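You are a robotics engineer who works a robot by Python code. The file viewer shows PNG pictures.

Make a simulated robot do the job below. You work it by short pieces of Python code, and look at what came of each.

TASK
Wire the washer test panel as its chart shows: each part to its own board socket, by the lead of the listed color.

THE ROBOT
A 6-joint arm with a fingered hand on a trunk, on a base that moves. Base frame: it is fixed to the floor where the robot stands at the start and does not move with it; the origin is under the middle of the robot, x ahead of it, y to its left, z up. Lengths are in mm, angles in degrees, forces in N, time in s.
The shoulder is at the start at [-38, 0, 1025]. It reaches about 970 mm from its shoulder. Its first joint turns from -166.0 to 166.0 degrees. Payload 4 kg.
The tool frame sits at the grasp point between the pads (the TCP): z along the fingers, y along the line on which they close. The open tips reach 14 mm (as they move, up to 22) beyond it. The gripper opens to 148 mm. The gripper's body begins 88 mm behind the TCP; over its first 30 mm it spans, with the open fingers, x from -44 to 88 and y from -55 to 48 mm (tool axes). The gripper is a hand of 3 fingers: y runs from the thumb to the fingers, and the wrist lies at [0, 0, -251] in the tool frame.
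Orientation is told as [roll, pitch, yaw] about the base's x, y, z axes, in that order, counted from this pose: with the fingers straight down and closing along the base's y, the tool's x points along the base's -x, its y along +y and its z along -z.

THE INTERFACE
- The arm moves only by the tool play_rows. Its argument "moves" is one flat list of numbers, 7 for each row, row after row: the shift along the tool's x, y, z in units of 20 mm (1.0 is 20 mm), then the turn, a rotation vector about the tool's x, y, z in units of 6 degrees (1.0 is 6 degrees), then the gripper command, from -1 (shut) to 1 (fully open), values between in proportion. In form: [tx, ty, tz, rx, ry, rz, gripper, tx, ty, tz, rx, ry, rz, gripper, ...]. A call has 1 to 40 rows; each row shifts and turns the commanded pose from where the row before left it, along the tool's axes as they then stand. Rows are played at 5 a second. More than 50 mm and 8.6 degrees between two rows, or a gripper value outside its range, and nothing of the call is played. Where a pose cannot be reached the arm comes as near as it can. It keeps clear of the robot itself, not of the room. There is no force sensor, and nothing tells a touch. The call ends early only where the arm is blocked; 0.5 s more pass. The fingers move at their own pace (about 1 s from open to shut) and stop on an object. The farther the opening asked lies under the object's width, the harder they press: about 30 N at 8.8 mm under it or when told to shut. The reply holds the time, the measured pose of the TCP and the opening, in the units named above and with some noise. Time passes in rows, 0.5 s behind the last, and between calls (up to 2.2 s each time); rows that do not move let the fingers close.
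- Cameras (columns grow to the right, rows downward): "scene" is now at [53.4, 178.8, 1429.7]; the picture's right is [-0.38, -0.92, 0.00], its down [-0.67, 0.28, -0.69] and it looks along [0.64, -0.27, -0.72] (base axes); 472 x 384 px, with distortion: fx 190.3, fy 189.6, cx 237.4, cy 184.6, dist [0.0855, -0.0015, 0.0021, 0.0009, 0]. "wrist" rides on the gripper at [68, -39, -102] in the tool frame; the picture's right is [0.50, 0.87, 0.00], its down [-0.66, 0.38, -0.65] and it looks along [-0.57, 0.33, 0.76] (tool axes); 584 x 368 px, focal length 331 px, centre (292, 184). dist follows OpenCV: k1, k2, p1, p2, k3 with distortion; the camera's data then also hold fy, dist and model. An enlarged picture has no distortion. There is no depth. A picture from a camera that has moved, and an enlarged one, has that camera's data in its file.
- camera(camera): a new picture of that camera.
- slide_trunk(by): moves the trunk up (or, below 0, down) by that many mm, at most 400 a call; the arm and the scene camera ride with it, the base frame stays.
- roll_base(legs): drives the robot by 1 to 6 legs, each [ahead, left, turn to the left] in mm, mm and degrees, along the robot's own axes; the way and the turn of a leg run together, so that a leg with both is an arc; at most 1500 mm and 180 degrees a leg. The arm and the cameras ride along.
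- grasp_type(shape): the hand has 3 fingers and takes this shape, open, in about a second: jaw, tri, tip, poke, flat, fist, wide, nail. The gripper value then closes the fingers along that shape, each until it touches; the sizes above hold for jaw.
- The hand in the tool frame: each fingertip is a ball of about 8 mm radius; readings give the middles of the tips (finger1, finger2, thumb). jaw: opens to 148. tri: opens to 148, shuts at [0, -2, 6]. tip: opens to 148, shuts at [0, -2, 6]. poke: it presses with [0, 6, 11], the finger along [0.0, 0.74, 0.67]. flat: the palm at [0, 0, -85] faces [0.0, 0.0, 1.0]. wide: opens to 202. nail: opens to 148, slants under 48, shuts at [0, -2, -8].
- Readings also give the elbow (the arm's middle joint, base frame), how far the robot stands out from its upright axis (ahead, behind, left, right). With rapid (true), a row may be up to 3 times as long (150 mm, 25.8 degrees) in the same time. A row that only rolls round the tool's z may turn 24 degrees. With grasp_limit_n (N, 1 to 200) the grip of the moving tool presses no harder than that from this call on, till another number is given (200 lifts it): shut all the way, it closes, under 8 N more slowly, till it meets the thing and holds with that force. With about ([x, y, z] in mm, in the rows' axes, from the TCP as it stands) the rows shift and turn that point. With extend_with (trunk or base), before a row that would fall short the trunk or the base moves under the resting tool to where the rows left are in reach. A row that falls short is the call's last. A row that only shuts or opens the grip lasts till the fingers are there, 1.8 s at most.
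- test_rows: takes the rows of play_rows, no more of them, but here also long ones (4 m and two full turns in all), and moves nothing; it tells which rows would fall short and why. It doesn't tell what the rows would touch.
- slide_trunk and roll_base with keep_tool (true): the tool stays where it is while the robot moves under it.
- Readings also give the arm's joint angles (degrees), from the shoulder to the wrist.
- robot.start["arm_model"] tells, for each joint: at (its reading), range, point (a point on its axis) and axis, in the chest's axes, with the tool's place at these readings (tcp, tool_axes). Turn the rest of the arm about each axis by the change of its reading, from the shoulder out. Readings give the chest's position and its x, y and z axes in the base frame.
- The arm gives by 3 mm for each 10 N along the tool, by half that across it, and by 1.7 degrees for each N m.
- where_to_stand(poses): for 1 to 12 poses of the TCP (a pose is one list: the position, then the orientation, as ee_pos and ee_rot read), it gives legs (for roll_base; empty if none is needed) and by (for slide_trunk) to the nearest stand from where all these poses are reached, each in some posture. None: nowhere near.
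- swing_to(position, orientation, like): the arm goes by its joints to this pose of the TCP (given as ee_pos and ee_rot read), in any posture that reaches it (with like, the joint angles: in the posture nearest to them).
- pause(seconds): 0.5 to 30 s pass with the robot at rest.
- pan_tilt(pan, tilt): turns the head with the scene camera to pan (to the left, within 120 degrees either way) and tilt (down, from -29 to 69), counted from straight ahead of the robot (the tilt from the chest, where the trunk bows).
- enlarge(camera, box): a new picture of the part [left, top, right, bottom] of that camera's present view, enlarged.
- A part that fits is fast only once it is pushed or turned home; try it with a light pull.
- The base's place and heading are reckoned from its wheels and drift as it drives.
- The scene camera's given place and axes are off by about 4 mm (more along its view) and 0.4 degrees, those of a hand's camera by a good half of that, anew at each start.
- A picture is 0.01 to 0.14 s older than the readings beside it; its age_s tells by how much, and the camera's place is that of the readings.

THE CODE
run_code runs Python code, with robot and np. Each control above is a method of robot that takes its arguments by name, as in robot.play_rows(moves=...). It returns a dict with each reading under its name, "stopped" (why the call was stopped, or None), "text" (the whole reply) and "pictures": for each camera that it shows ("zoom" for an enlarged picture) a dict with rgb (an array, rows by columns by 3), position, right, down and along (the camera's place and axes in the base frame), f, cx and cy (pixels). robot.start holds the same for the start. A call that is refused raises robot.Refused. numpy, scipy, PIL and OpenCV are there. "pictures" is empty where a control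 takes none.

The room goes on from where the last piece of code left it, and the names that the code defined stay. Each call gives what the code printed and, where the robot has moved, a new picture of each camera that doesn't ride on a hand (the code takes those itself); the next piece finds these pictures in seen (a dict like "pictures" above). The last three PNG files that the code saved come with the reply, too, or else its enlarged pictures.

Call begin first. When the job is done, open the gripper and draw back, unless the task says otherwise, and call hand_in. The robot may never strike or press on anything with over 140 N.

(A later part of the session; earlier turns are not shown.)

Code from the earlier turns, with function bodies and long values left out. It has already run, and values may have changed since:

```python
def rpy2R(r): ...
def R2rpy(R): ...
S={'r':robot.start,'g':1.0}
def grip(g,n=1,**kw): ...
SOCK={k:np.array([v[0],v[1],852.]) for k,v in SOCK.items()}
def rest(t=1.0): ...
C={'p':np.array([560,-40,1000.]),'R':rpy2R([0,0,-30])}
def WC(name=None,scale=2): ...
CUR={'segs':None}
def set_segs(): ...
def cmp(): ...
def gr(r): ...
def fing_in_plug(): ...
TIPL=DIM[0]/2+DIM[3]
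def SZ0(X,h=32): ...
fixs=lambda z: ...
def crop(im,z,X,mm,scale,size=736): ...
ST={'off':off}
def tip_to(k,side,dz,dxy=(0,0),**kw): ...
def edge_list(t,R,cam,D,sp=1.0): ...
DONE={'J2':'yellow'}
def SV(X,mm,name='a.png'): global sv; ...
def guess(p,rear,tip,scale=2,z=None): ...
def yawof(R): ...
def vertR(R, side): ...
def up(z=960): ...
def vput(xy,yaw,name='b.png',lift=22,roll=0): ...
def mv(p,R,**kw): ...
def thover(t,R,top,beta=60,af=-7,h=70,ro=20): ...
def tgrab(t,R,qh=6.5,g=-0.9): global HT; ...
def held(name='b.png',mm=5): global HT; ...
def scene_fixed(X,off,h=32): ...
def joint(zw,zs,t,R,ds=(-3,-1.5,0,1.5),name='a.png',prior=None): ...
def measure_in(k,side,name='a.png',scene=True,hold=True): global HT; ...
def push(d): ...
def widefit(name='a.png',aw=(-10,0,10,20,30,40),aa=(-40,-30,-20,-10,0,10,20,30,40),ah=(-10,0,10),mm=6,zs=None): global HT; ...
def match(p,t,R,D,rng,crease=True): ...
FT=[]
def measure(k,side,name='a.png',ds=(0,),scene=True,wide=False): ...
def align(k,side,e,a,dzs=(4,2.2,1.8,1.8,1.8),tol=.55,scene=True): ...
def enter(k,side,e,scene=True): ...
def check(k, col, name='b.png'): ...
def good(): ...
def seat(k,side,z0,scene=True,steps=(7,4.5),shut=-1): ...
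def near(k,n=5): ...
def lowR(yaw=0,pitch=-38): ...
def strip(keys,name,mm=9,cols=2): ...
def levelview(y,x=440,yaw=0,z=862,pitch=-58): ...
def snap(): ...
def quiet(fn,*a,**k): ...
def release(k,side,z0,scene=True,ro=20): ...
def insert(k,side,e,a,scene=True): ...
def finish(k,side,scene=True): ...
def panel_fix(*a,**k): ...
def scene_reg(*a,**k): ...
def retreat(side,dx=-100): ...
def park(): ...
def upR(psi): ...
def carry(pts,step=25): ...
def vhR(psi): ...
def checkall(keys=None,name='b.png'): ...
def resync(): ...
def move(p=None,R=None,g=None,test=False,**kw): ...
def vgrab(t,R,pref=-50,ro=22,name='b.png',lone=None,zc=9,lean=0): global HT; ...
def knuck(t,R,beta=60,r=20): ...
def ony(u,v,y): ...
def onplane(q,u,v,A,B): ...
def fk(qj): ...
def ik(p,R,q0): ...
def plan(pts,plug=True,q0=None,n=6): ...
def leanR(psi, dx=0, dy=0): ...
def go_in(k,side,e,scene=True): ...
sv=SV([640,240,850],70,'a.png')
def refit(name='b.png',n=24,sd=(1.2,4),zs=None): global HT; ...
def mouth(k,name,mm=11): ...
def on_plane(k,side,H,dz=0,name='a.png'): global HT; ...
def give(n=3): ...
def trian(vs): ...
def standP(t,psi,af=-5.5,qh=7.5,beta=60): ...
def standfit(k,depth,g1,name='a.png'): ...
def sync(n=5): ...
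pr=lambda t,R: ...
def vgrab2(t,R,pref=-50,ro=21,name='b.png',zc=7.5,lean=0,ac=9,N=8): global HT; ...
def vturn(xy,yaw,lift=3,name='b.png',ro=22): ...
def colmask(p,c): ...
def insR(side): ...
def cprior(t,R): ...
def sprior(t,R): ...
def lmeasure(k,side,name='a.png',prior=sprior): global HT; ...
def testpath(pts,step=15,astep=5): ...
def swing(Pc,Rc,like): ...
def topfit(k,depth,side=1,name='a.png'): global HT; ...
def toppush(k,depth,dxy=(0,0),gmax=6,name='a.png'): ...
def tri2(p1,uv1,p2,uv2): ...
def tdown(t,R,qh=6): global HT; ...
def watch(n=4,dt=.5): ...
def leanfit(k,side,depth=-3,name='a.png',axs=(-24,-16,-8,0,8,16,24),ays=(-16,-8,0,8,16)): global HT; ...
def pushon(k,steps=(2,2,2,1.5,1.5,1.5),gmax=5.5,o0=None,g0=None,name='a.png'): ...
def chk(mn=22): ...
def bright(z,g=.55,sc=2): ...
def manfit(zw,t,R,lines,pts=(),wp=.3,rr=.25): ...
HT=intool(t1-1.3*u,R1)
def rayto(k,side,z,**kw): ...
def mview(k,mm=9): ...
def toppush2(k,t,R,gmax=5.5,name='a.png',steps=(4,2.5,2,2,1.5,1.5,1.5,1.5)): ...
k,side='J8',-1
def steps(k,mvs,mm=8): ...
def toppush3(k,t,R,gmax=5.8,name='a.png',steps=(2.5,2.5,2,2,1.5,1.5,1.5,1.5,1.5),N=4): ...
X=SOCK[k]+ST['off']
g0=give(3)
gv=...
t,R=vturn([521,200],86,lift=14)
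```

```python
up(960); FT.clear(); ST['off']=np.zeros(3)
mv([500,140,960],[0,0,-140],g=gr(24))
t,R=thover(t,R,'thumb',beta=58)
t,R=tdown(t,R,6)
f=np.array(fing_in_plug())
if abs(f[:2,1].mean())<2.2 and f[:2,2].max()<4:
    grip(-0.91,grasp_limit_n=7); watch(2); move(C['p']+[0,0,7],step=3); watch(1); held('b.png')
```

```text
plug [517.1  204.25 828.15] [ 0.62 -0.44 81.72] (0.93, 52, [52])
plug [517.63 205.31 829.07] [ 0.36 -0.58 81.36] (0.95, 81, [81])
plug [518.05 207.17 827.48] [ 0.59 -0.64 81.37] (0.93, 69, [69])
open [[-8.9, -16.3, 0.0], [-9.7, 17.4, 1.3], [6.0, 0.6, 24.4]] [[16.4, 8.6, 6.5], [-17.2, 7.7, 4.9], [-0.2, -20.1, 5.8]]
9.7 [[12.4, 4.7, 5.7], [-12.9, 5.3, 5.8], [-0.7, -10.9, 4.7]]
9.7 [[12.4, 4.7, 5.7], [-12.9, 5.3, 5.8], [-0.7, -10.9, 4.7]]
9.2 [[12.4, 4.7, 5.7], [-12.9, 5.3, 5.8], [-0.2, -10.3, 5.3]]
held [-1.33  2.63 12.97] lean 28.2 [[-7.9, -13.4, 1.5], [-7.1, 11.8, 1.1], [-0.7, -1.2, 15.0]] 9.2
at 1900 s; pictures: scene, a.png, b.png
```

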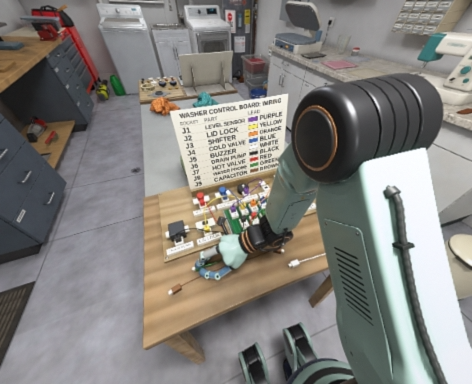

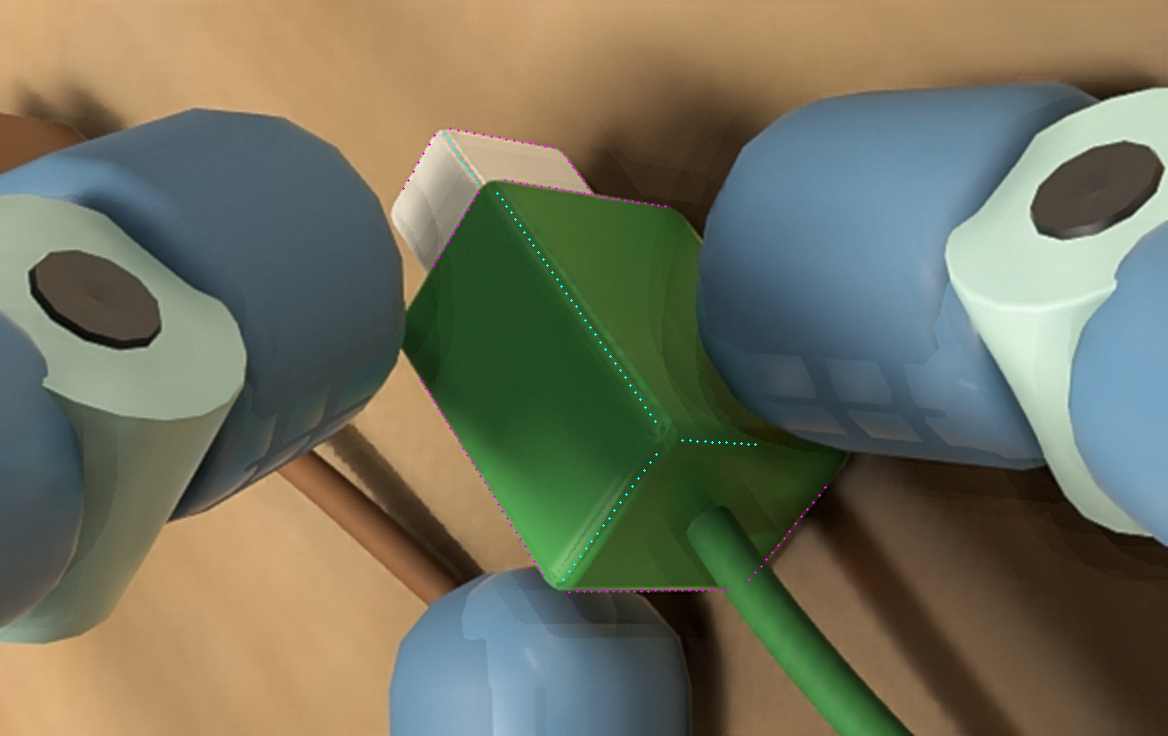

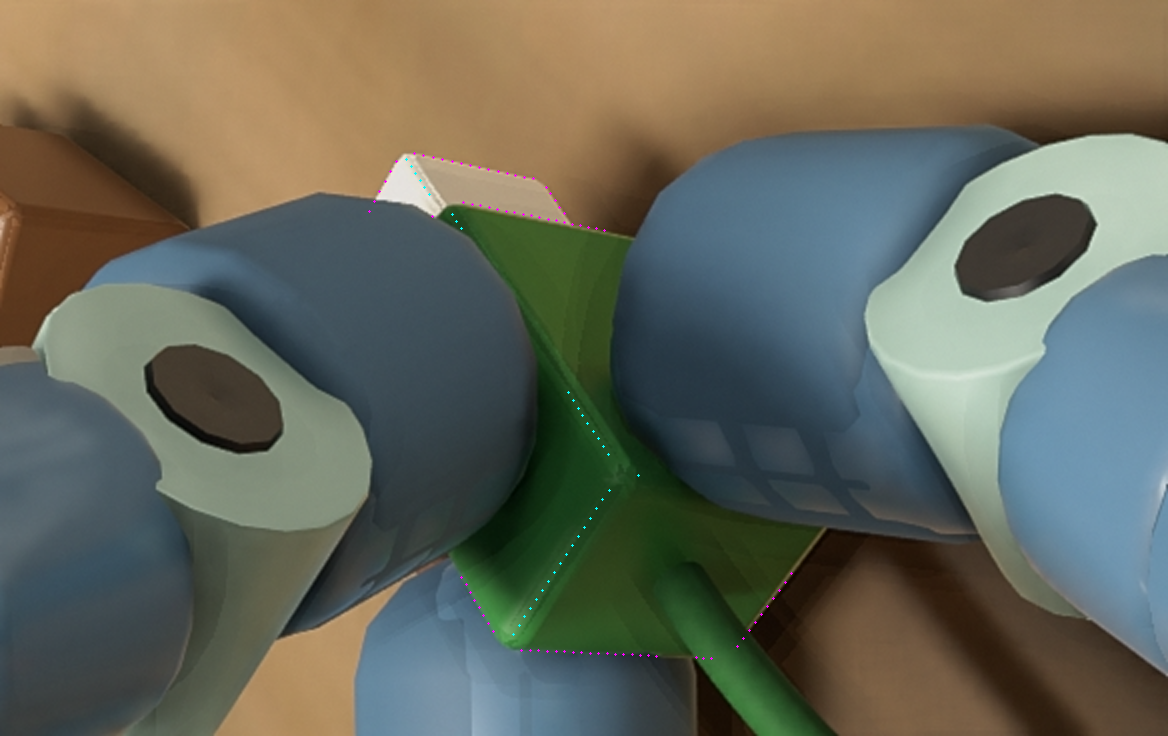

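```python
t=C['p']+C['R']@HT[0]; R=C['R']@HT[1]
path=[((522,200,885),R),((532,165,975),vhR(120)),((560,80,1075),vhR(175)),((620,-40,1115),vhR(240)),((705,-120,1075),vhR(270)),((732,-130,990),leanR(270,0,-12)),(SOCK['probe']+[0,0,TIPL+25],insR(-1))]
plan(path)
for p_ in path[:5]: carry([p_],step=15); chk()
rest(.5); held('b.png'); SV([690,-80,940],150,'a.png'); WC('c.png')
```

```text
[522. 190. 894.] [  4.  15. 137.  85.  59.  20.] margin 10 err 0.0
[532. 168. 988.] [-27.  -0. 112.  -6.  58.  89.] margin 14 err 0.0
[ 557.   82. 1088.] [-14.  -6. 101.  -3.  74.  19.] margin 36 err 0.0
[ 618.  -42. 1128.] [  6.   2.  85.   1.  83. -66.] margin 32 err 0.0
[ 704. -123. 1088.] [  14.   19.   67.    3.   84. -104.] margin 31 err 0.0
[ 731. -135. 1002.] [  20.   28.   66.   15.   80. -113.] margin 32 err 0.0
[ 737. -132.  911.] [  24.   40.   64.   29.   82. -122.] margin 33 err 0.0
held [-1.5   4.03 13.61] lean 24.3 [[-8.5, -13.2, 1.4], [-7.9, 11.5, 2.0], [-3.1, -1.7, 14.9]] 8.6
at 1911 s; pictures: scene, b.png, a.png, c.png
```

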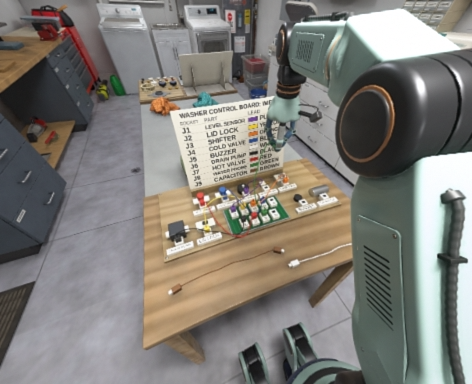

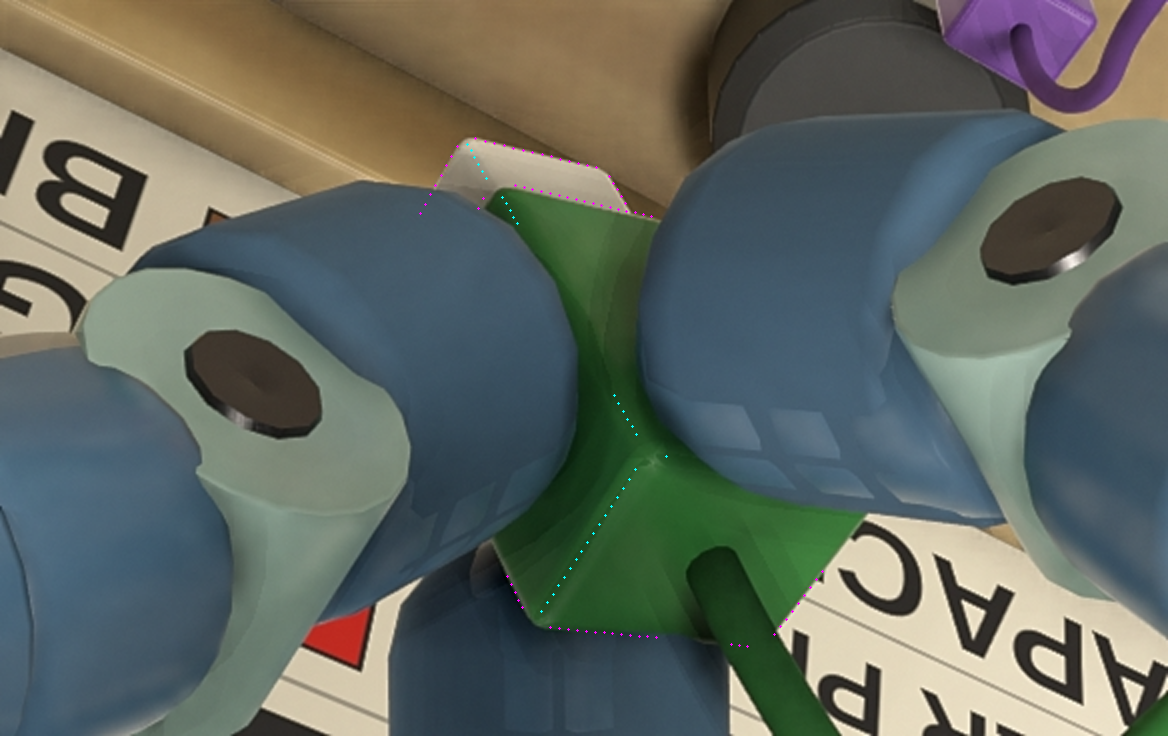

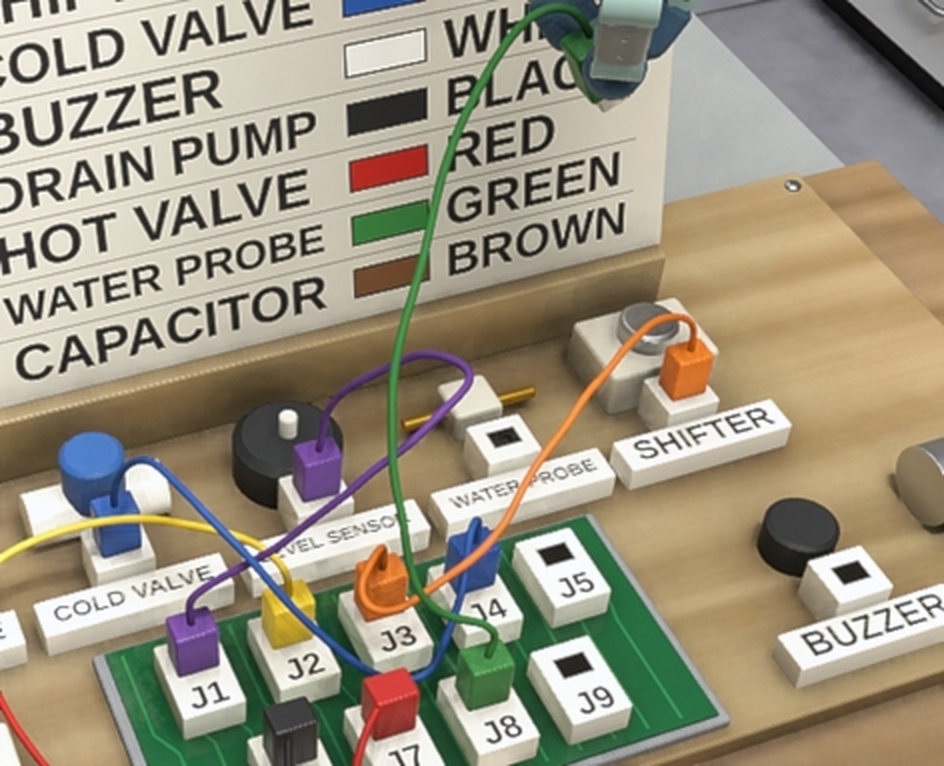

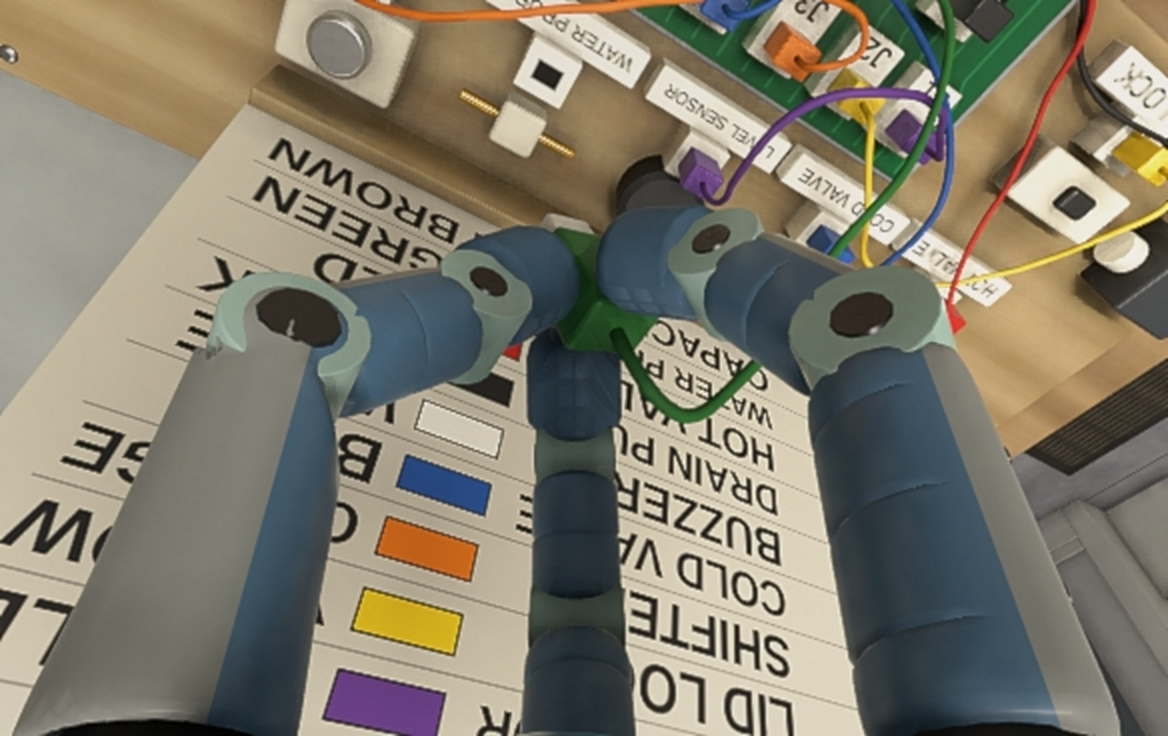

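```python
k,side='probe',-1; FT.clear(); ST['off']=np.zeros(3)
carry([((732,-128,990),leanR(270,0,-12)),(SOCK['probe']+[0,0,TIPL+25],insR(-1))],step=10); chk(); rest(.5)
e,a=quiet(measure,k,side,wide=True); SV([700,-100,900],110,'b.png'); WC('c.png')
```

```text
off [-0.6 -0.8 -0.4] {'probe': 56} TIP [ 0.9   0.06 26.43] TILT [ 0.48 -2.26 -0.92] fingers [[-8.0, -12.4, 0.6], [-5.7, 13.1, 1.0], [-2.3, -0.9, 13.9]] w 8.4
   q (0.57, 69, [21, 48])
at 1917 s; pictures: scene, a.png, b.png, c.png
```

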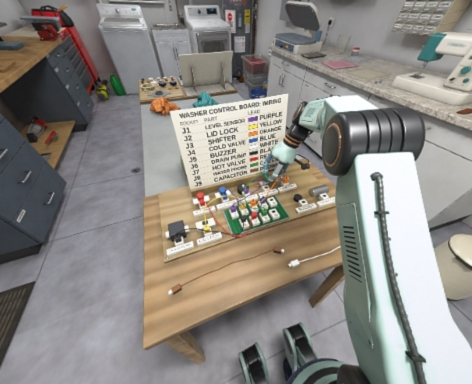

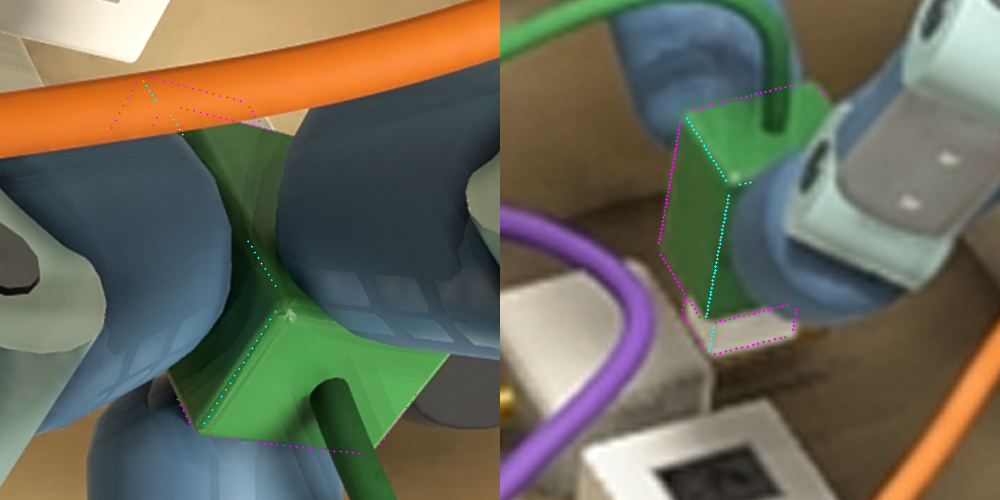

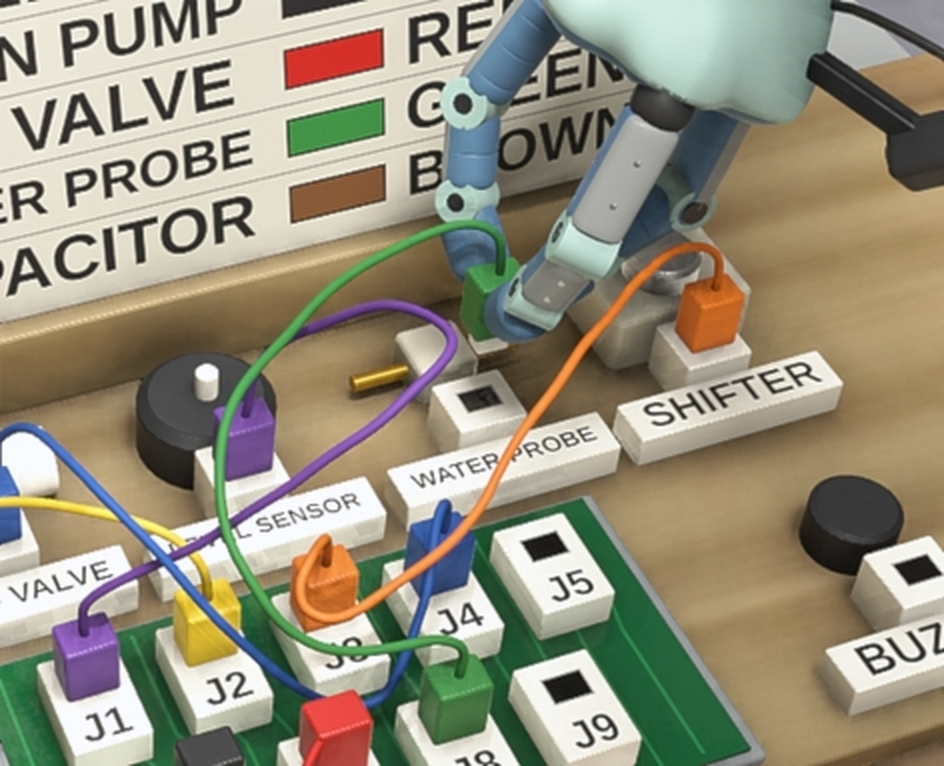

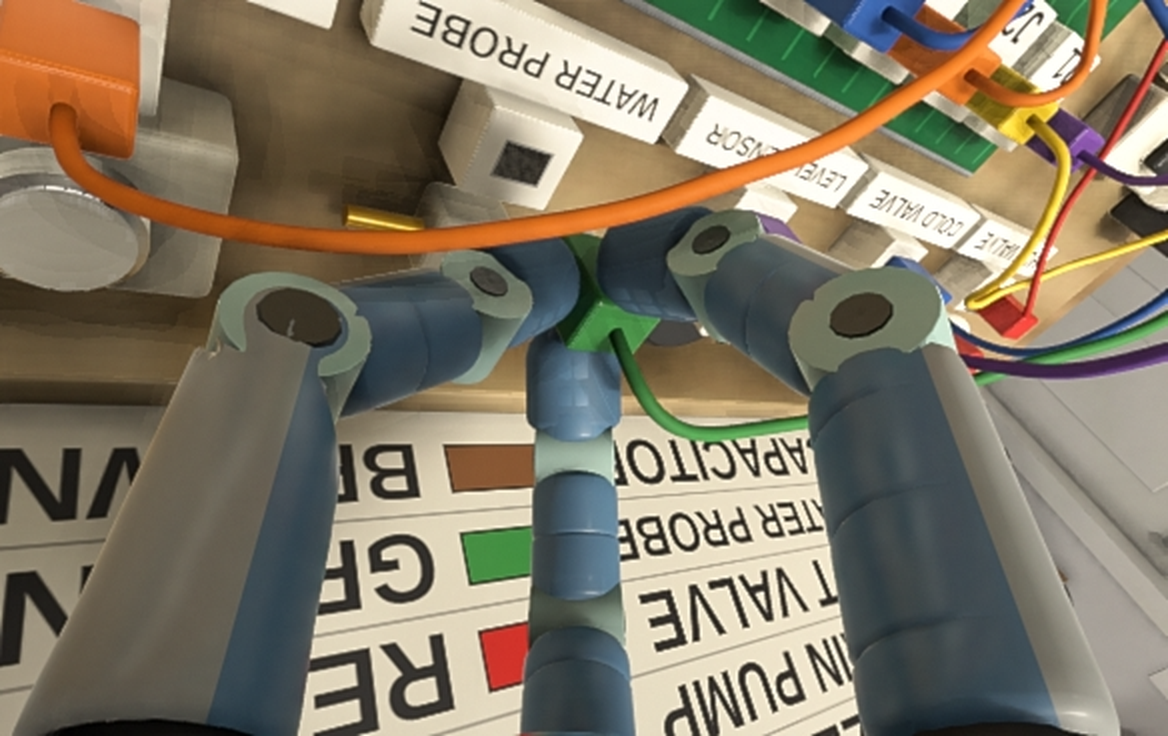

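```python
tip_to(k,side,8,step=5); rest(.5); chk()
e,a=quiet(measure,k,side,wide=True); WC('c.png')
```

```text
off [-1.3 -1.  -0.4] {'probe': 37} TIP [0.09 0.83 7.16] TILT [ 0.95  1.38 -0.17] fingers [[-7.0, -12.1, 1.5], [-5.9, 12.9, 1.4], [-3.3, -0.8, 14.2]] w 6.8
   q (0.47, 57, [32, 25])
at 1918 s; pictures: scene, a.png, c.png
```

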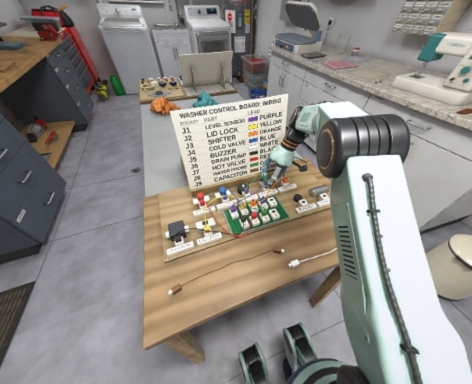

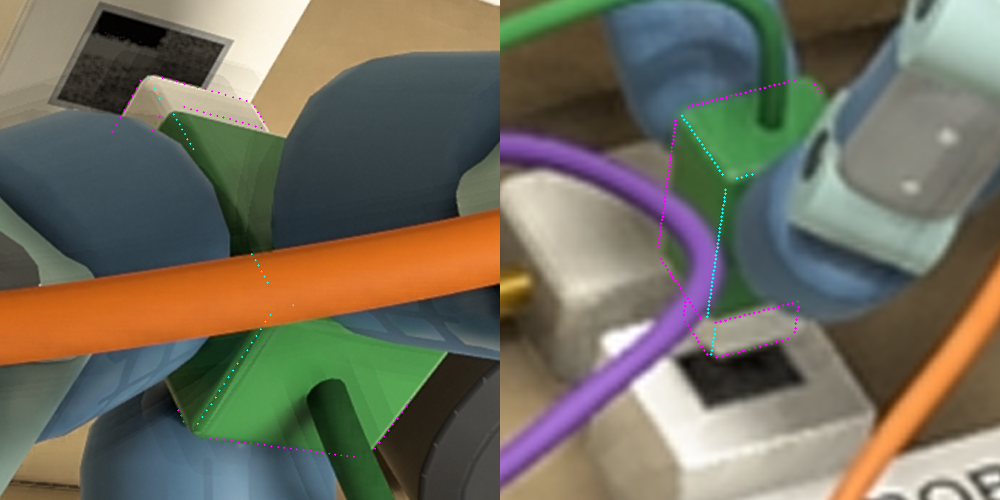

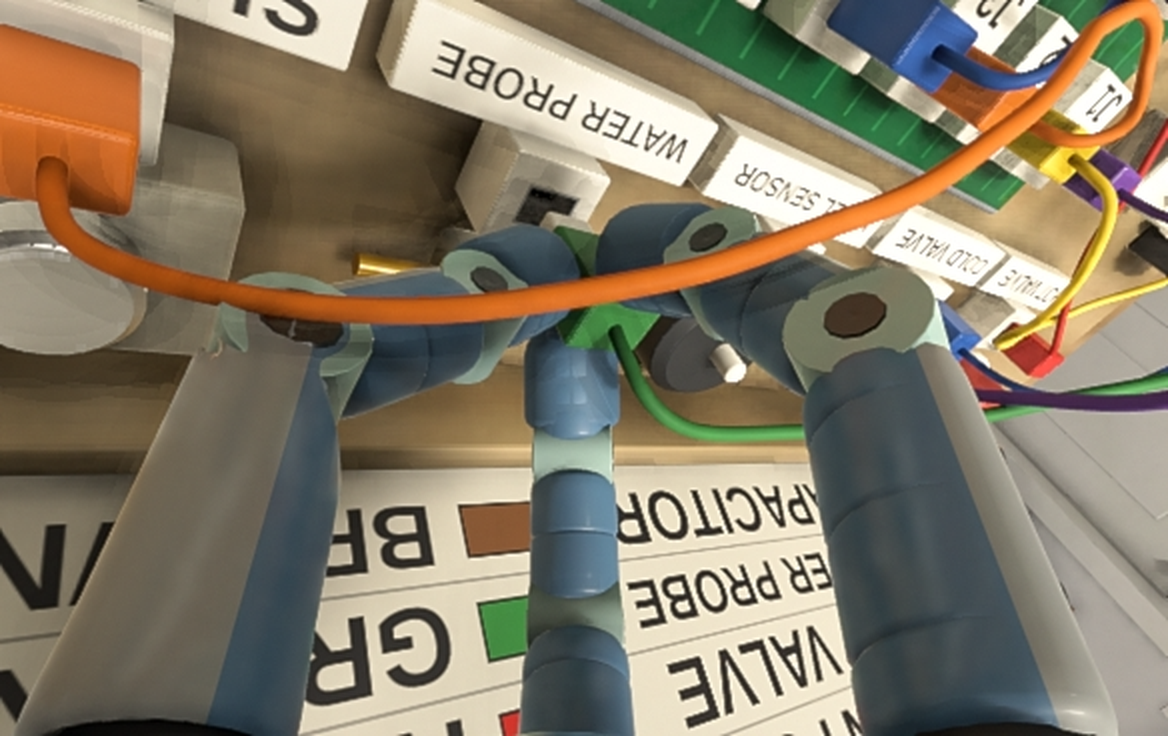

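```python
ST['g0']=give(3)
steps(k,[(0,-.8,-4.2)]); e,a=quiet(measure,k,side,'b.png'); u=SOCK[k]+ST['off']-(C['p']+C['R']@np.array([68,-39,-102])); print(u/abs(u[2]))
```

```text
(0, -0.8, -4.2) give [-1.1 -0.7  1.2] [[12.7, 5.3, 7.1], [-12.7, 5.9, 6.9], [0.2, -10.3, 6.0]]
  off [-1.  -0.8 -0.4] {'probe': 23} TIP [-0.81  0.46  2.93] TILT [2.27 1.78 0.74] fingers [[-6.9, -13.0, 0.5], [-6.5, 12.4, 0.5], [-1.8, -0.9, 15.6]] w 5.8
   q (0.46, 56, [31, 25])
[ 0.54  0.73 -1.  ]
at 1922 s; pictures: scene, a.png, b.png
```

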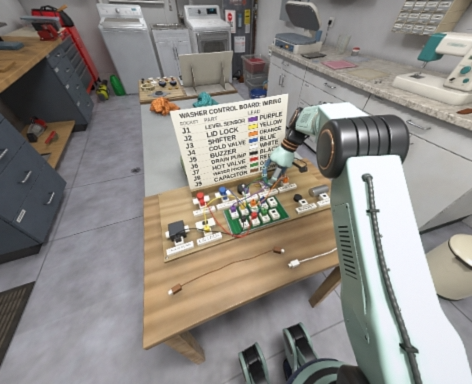

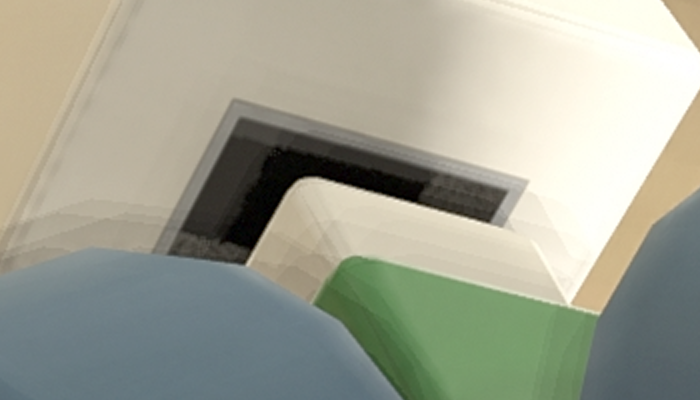

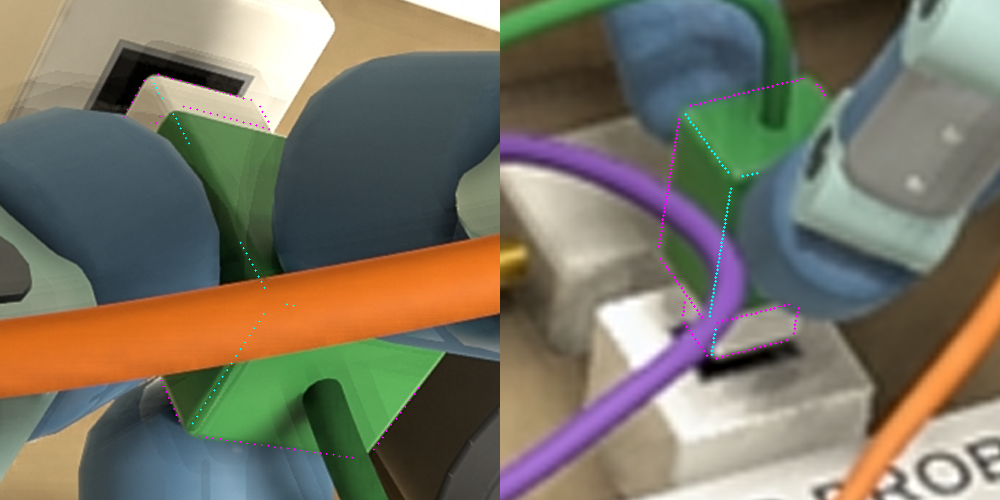

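```python
steps(k,[(0.1,-.7,-1.9)]); e,a=quiet(measure,k,side,'b.png')
```

```text
(0.1, -0.7, -1.9) give [-2.  -1.4 -0.3] [[12.7, 5.3, 7.1], [-12.7, 5.9, 6.9], [0.2, -10.3, 6.0]]
  off [-1.  -0.8 -0.4] {} TIP [-0.76 -0.36  1.32] TILT [3.09 1.44 1.43] fingers [[-6.7, -12.8, -0.2], [-6.1, 12.6, 0.2], [-1.7, -0.9, 15.2]] w 5.8
   q (0.4, 48, [29, 19])
at 1923 s; pictures: scene, a.png, b.png
```

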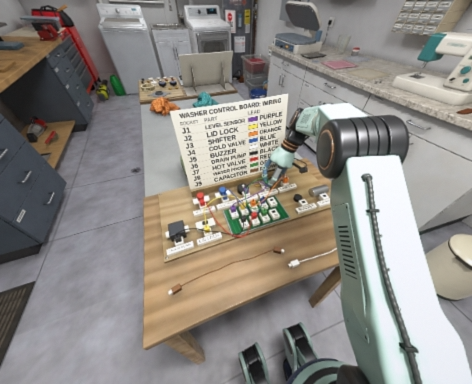

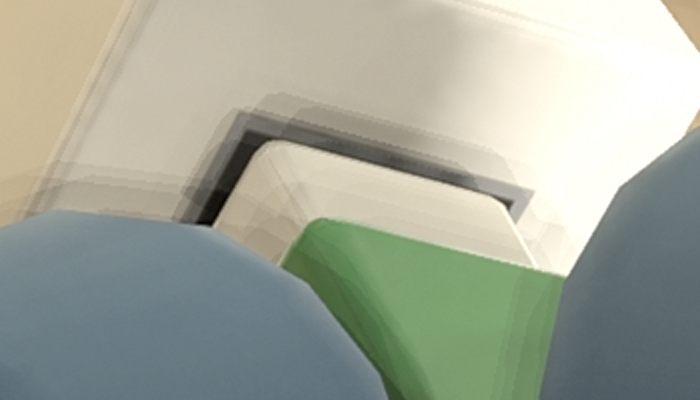

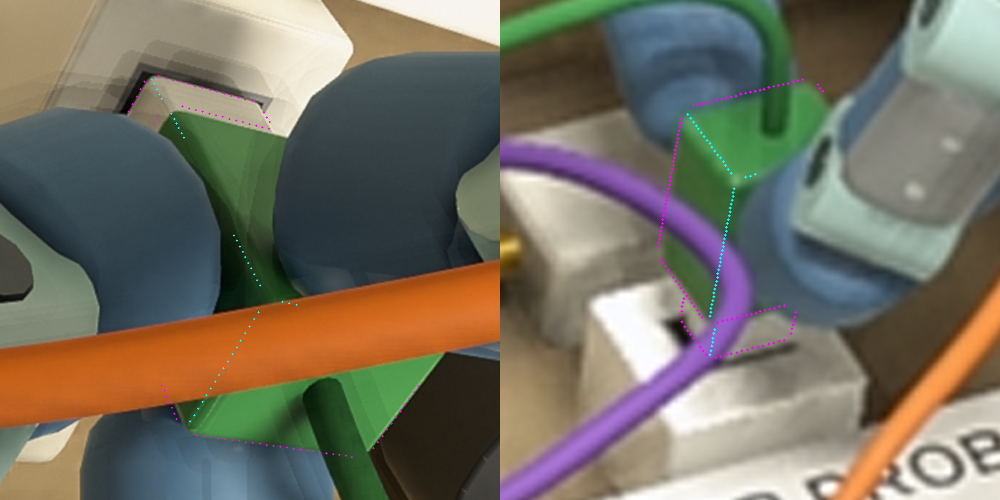

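```python
steps(k,[(.85,.5,-1.0)])
```

```text
(0.85, 0.5, -1.0) give [ 0.2 -0.7  0.3] [[12.7, 5.3, 7.1], [-12.7, 5.9, 6.9], [0.2, -10.3, 6.0]]
at 1925 s; pictures: scene, a.png
```

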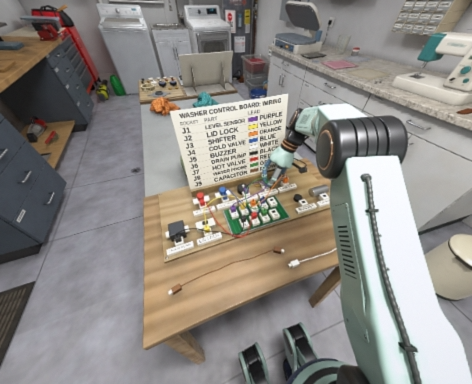

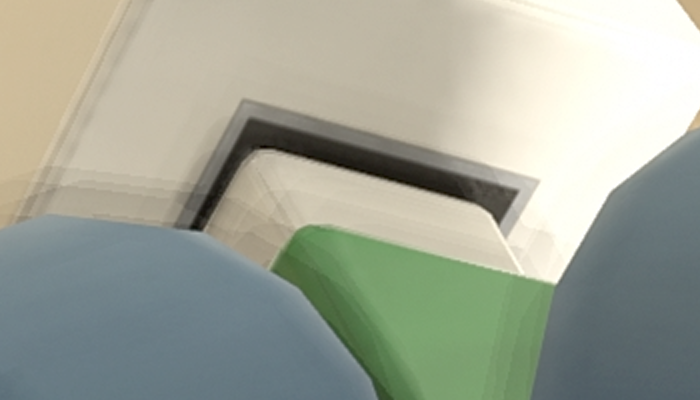

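```python
steps(k,[(0,.4,-1.2),(0,0.2,-1.2)]); e,a=quiet(measure,k,side,'b.png')
```

```text
(0, 0.4, -1.2) give [-0.2 -0.6  0.7] [[12.7, 5.3, 7.1], [-12.7, 5.9, 6.9], [0.2, -10.3, 6.0]]
(0, 0.2, -1.2) give [ 0.4 -0.6  0.4] [[12.7, 5.3, 7.1], [-12.7, 5.9, 6.9], [0.2, -10.3, 6.0]]
  off [-1.3 -0.9 -0.7] {'probe': 19} TIP [ 0.58  0.43 -1.  ] TILT [1.6  1.1  1.25] fingers [[-5.9, -12.7, 0.1], [-5.2, 12.7, 0.4], [-0.5, -0.9, 15.3]] w 5.8
   q (0.47, 45, [13, 32])
at 1928 s; pictures: scene, a.png, b.png
```

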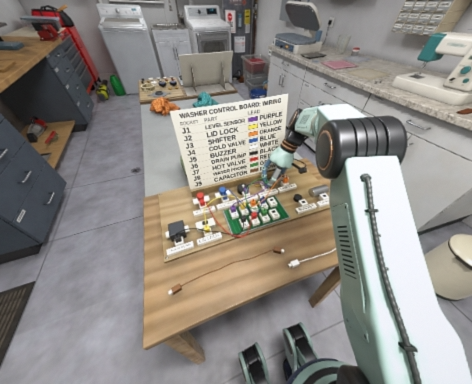

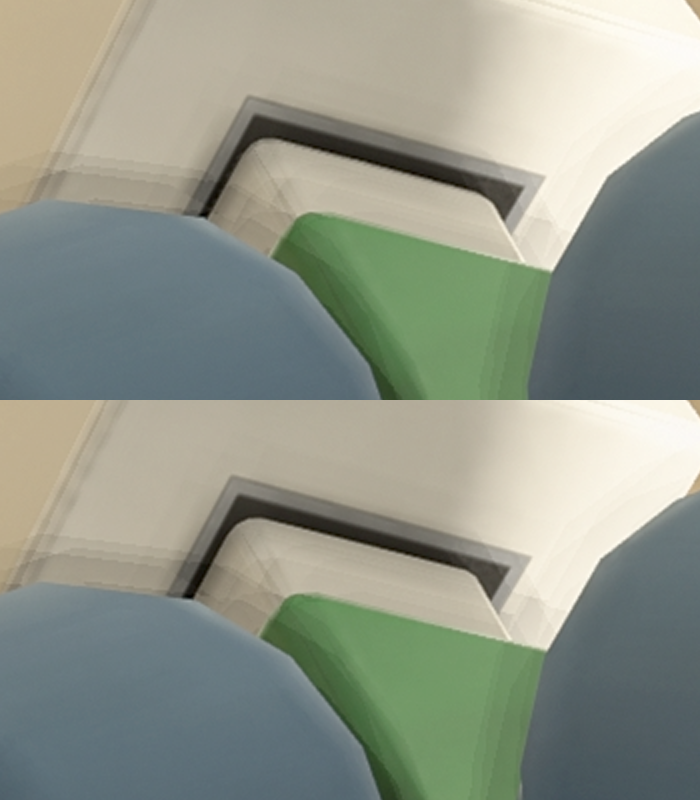

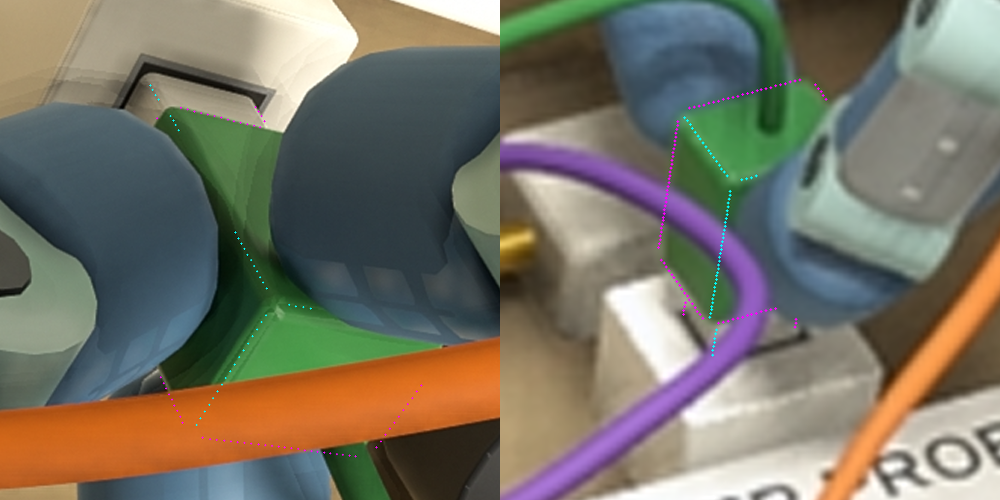

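```python
steps(k,[(-.8,0,0),(0,0,-1.2)]); e,a=quiet(measure,k,side,'b.png')
```

```text
(-0.8, 0, 0) give [ 1.2 -0.6  0.4] [[12.7, 5.3, 7.1], [-12.7, 5.9, 6.9], [0.2, -10.3, 6.0]]
(0, 0, -1.2) give [-0.7 -1.4  0.8] [[12.7, 5.3, 7.1], [-12.7, 5.9, 6.9], [0.2, -10.3, 6.0]]
  off [-1.3 -0.9 -0.7] {} TIP [ 0.64  0.62 -1.98] TILT [ 2.18 -0.64  1.63] fingers [[-6.1, -12.8, -0.0], [-4.6, 12.6, 0.4], [-0.5, -1.2, 15.3]] w 6.1
   q (0.46, 41, [10, 31])
at 1931 s; pictures: scene, a.png, b.png
```

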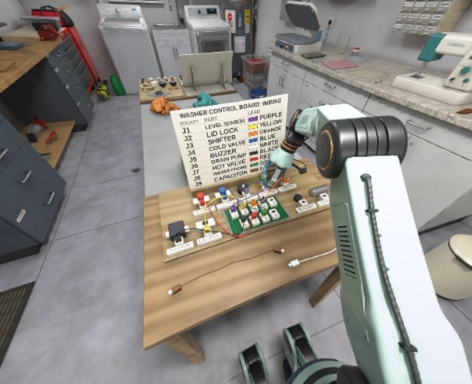

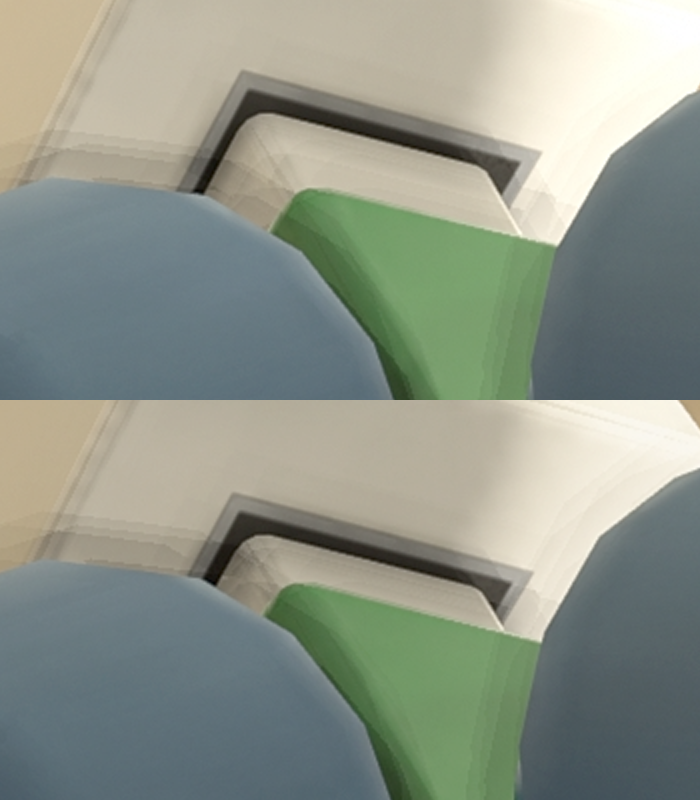

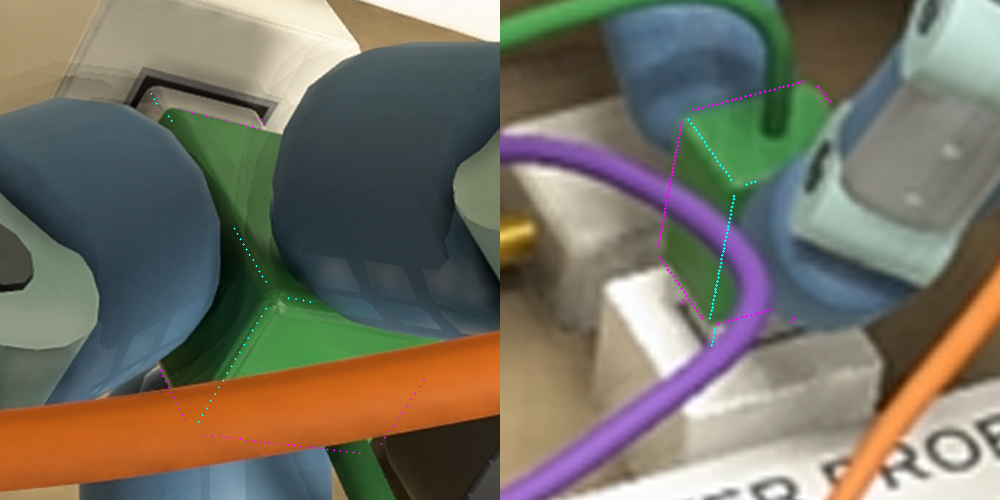

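```python
grip(-1,grasp_limit_n=8); rest(.5)
steps(k,[(0.2,.3,-1.8),(0,.7,-1.8)]); e,a=quiet(measure,k,side,'b.png')
```

```text
(0.2, 0.3, -1.8) give [ 0.9 -1.2  1.2] [[12.2, 4.3, 6.6], [-12.5, 5.4, 5.5], [0.3, -7.9, 5.0]]
(0, 0.7, -1.8) give [-0.5 -1.1  2.7] [[12.2, 4.3, 6.6], [-12.5, 5.4, 5.5], [0.3, -7.9, 5.0]]
  off [-1.3 -0.9 -0.7] {} TIP [ 1.22  0.47 -4.73] TILT [  0.75  -0.77 -10.36] fingers [[-5.3, -12.2, 3.3], [-4.8, 12.1, -1.6], [-1.1, 1.3, 12.9]] w 6.2
   q (0.36, 31, [6, 25])
at 1936 s; pictures: scene, a.png, b.png
```

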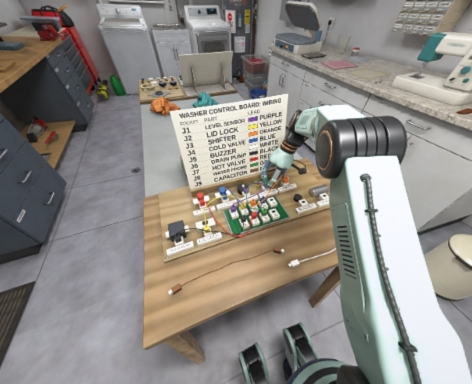

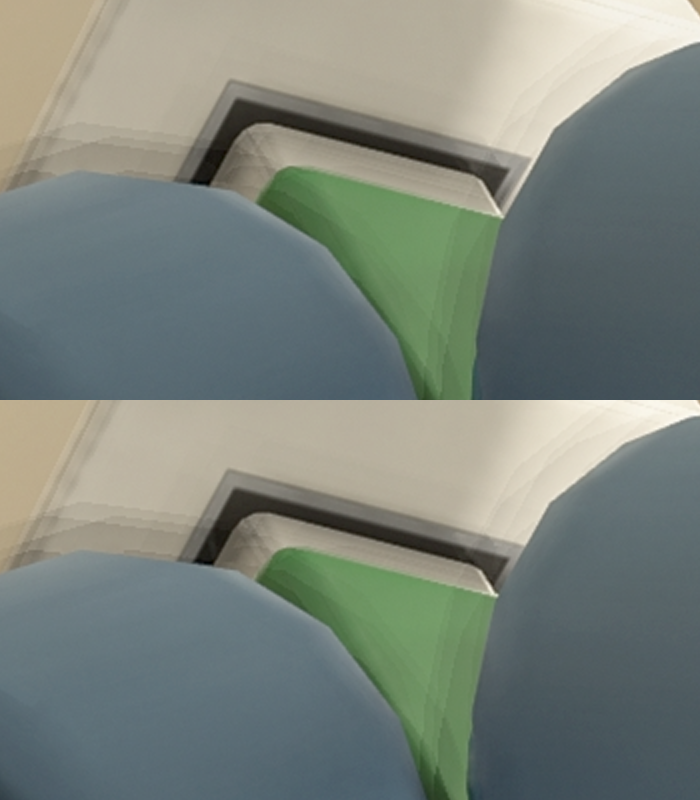

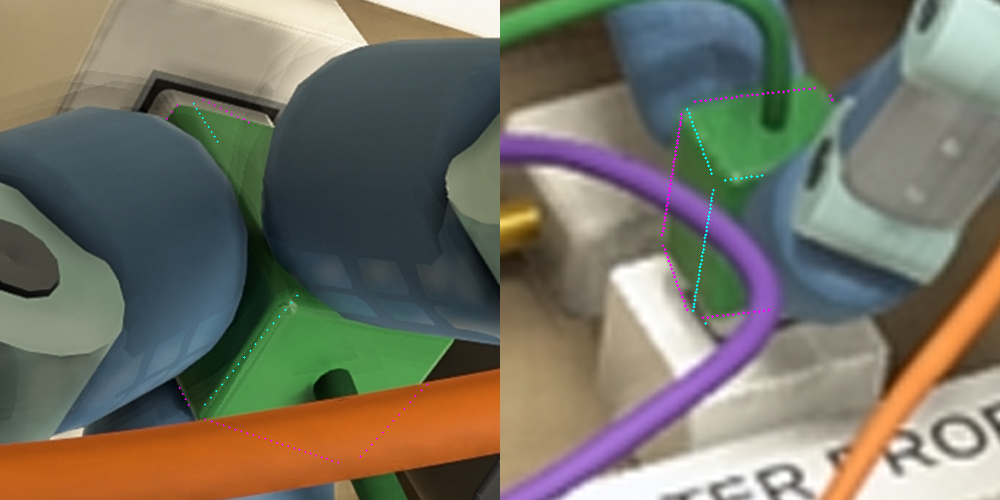

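```python
steps(k,[(-.2,.6,-1.6)])
move(C['p']+[0,-1.3,2.2],n=2); grip(gr(17),grasp_limit_n=200); grip(gr(21)); rest(.5); print(S['r']['fingertips'],give(2)-ST['g0'])
ST['off']=np.array([-1.1,-.8,-.4]); t,R=leanfit(k,-1,depth=-4.5,name='b.png',axs=(-5,0,5),ays=(-5,0,5)); SV([720,-110,890],60,'c.png')
```

```text
(-0.2, 0.6, -1.6) give [-0.6 -2.8  3.7] [[12.2, 4.3, 6.6], [-12.5, 5.4, 5.5], [0.3, -7.9, 5.0]]
[[18.7, 10.9, 5.0], [-17.7, 9.7, 6.6], [-0.4, -19.8, 5.2]] [ 0.5 -0.4  0.5]
tip [-0.5  -0.05 -4.46] tilt [-2.02  2.82 -5.2 ] (0.52, 36, [36]) centre [ 0.57  0.65 16.6 ]
at 1941 s; pictures: scene, a.png, b.png, c.png
```

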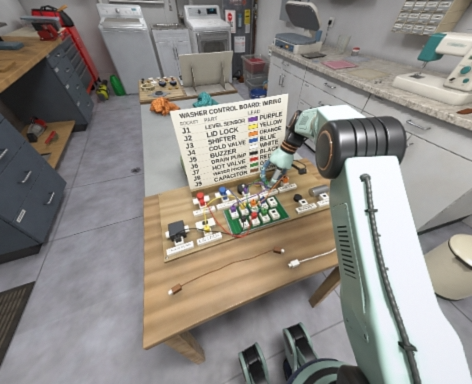

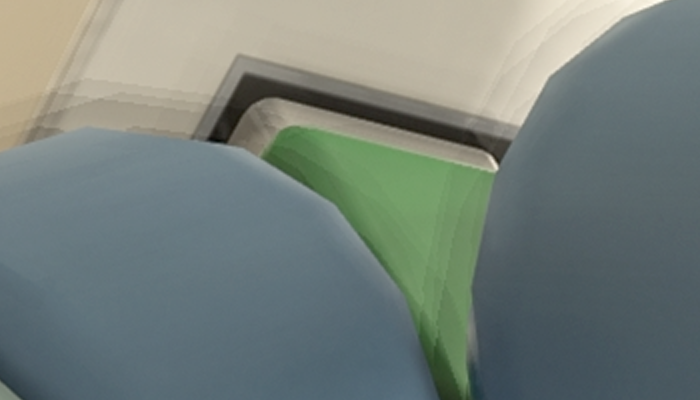

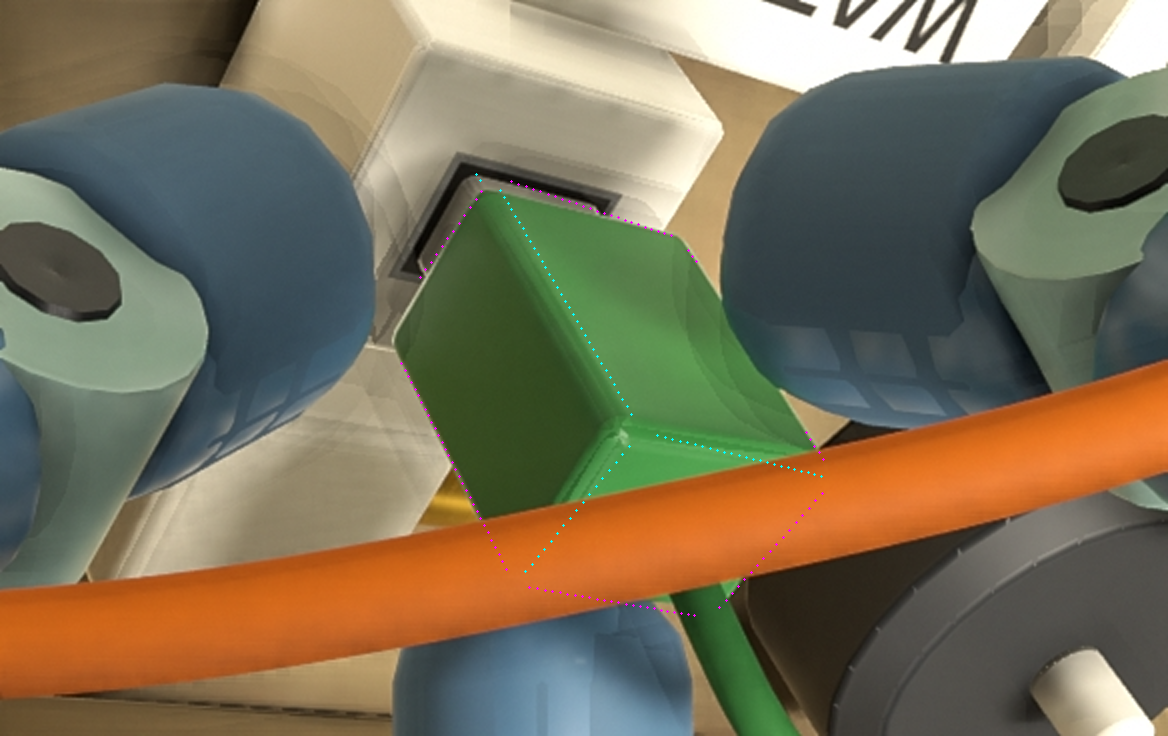

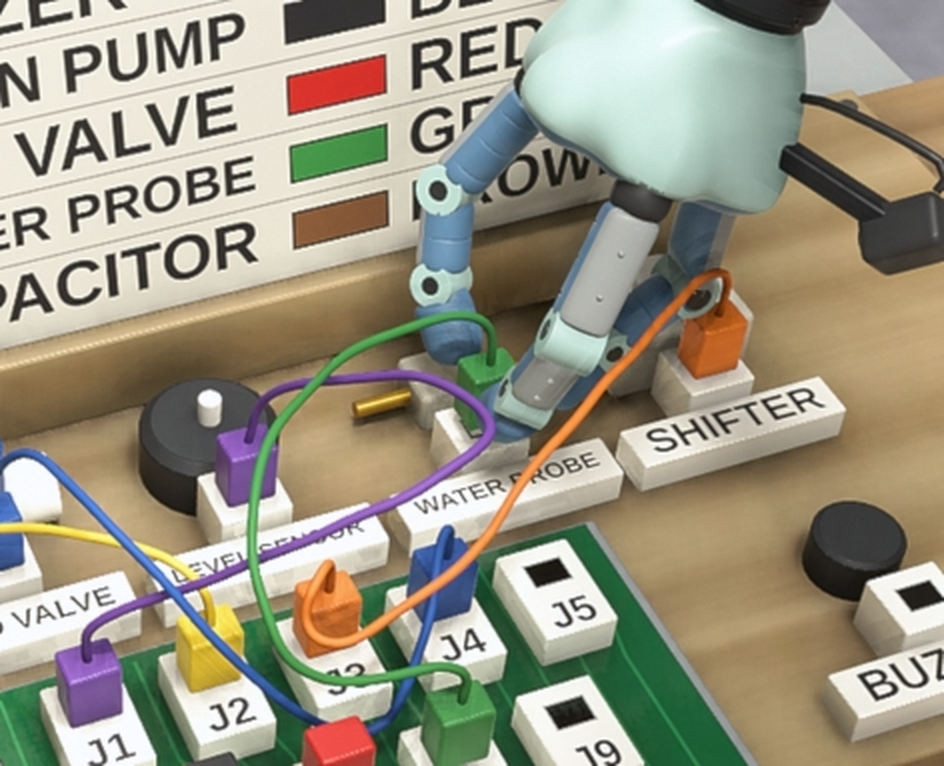

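```python
move(C['p']+[0,-1,13],step=5); move(C['p']+[0,0,12],step=7)
top=SOCK[k][2]+TIPL+12.05-4.7
Rv=rpy2R([0,0,0]); mv([SOCK[k][0],SOCK[k][1],top+28],Rv,step=6,astep=4); rest(.5)
t,R=leanfit(k,-1,depth=-4.7,axs=(-8,0,8),ays=(-8,0,8)); WC('b.png')
```

```text
tip [ 0.2   1.46 -7.79] tilt [-0.35  2.16 -0.13] (0.72, 63, [63]) centre [ 1.    1.59 13.29]
at 1945 s; pictures: scene, a.png, b.png
```

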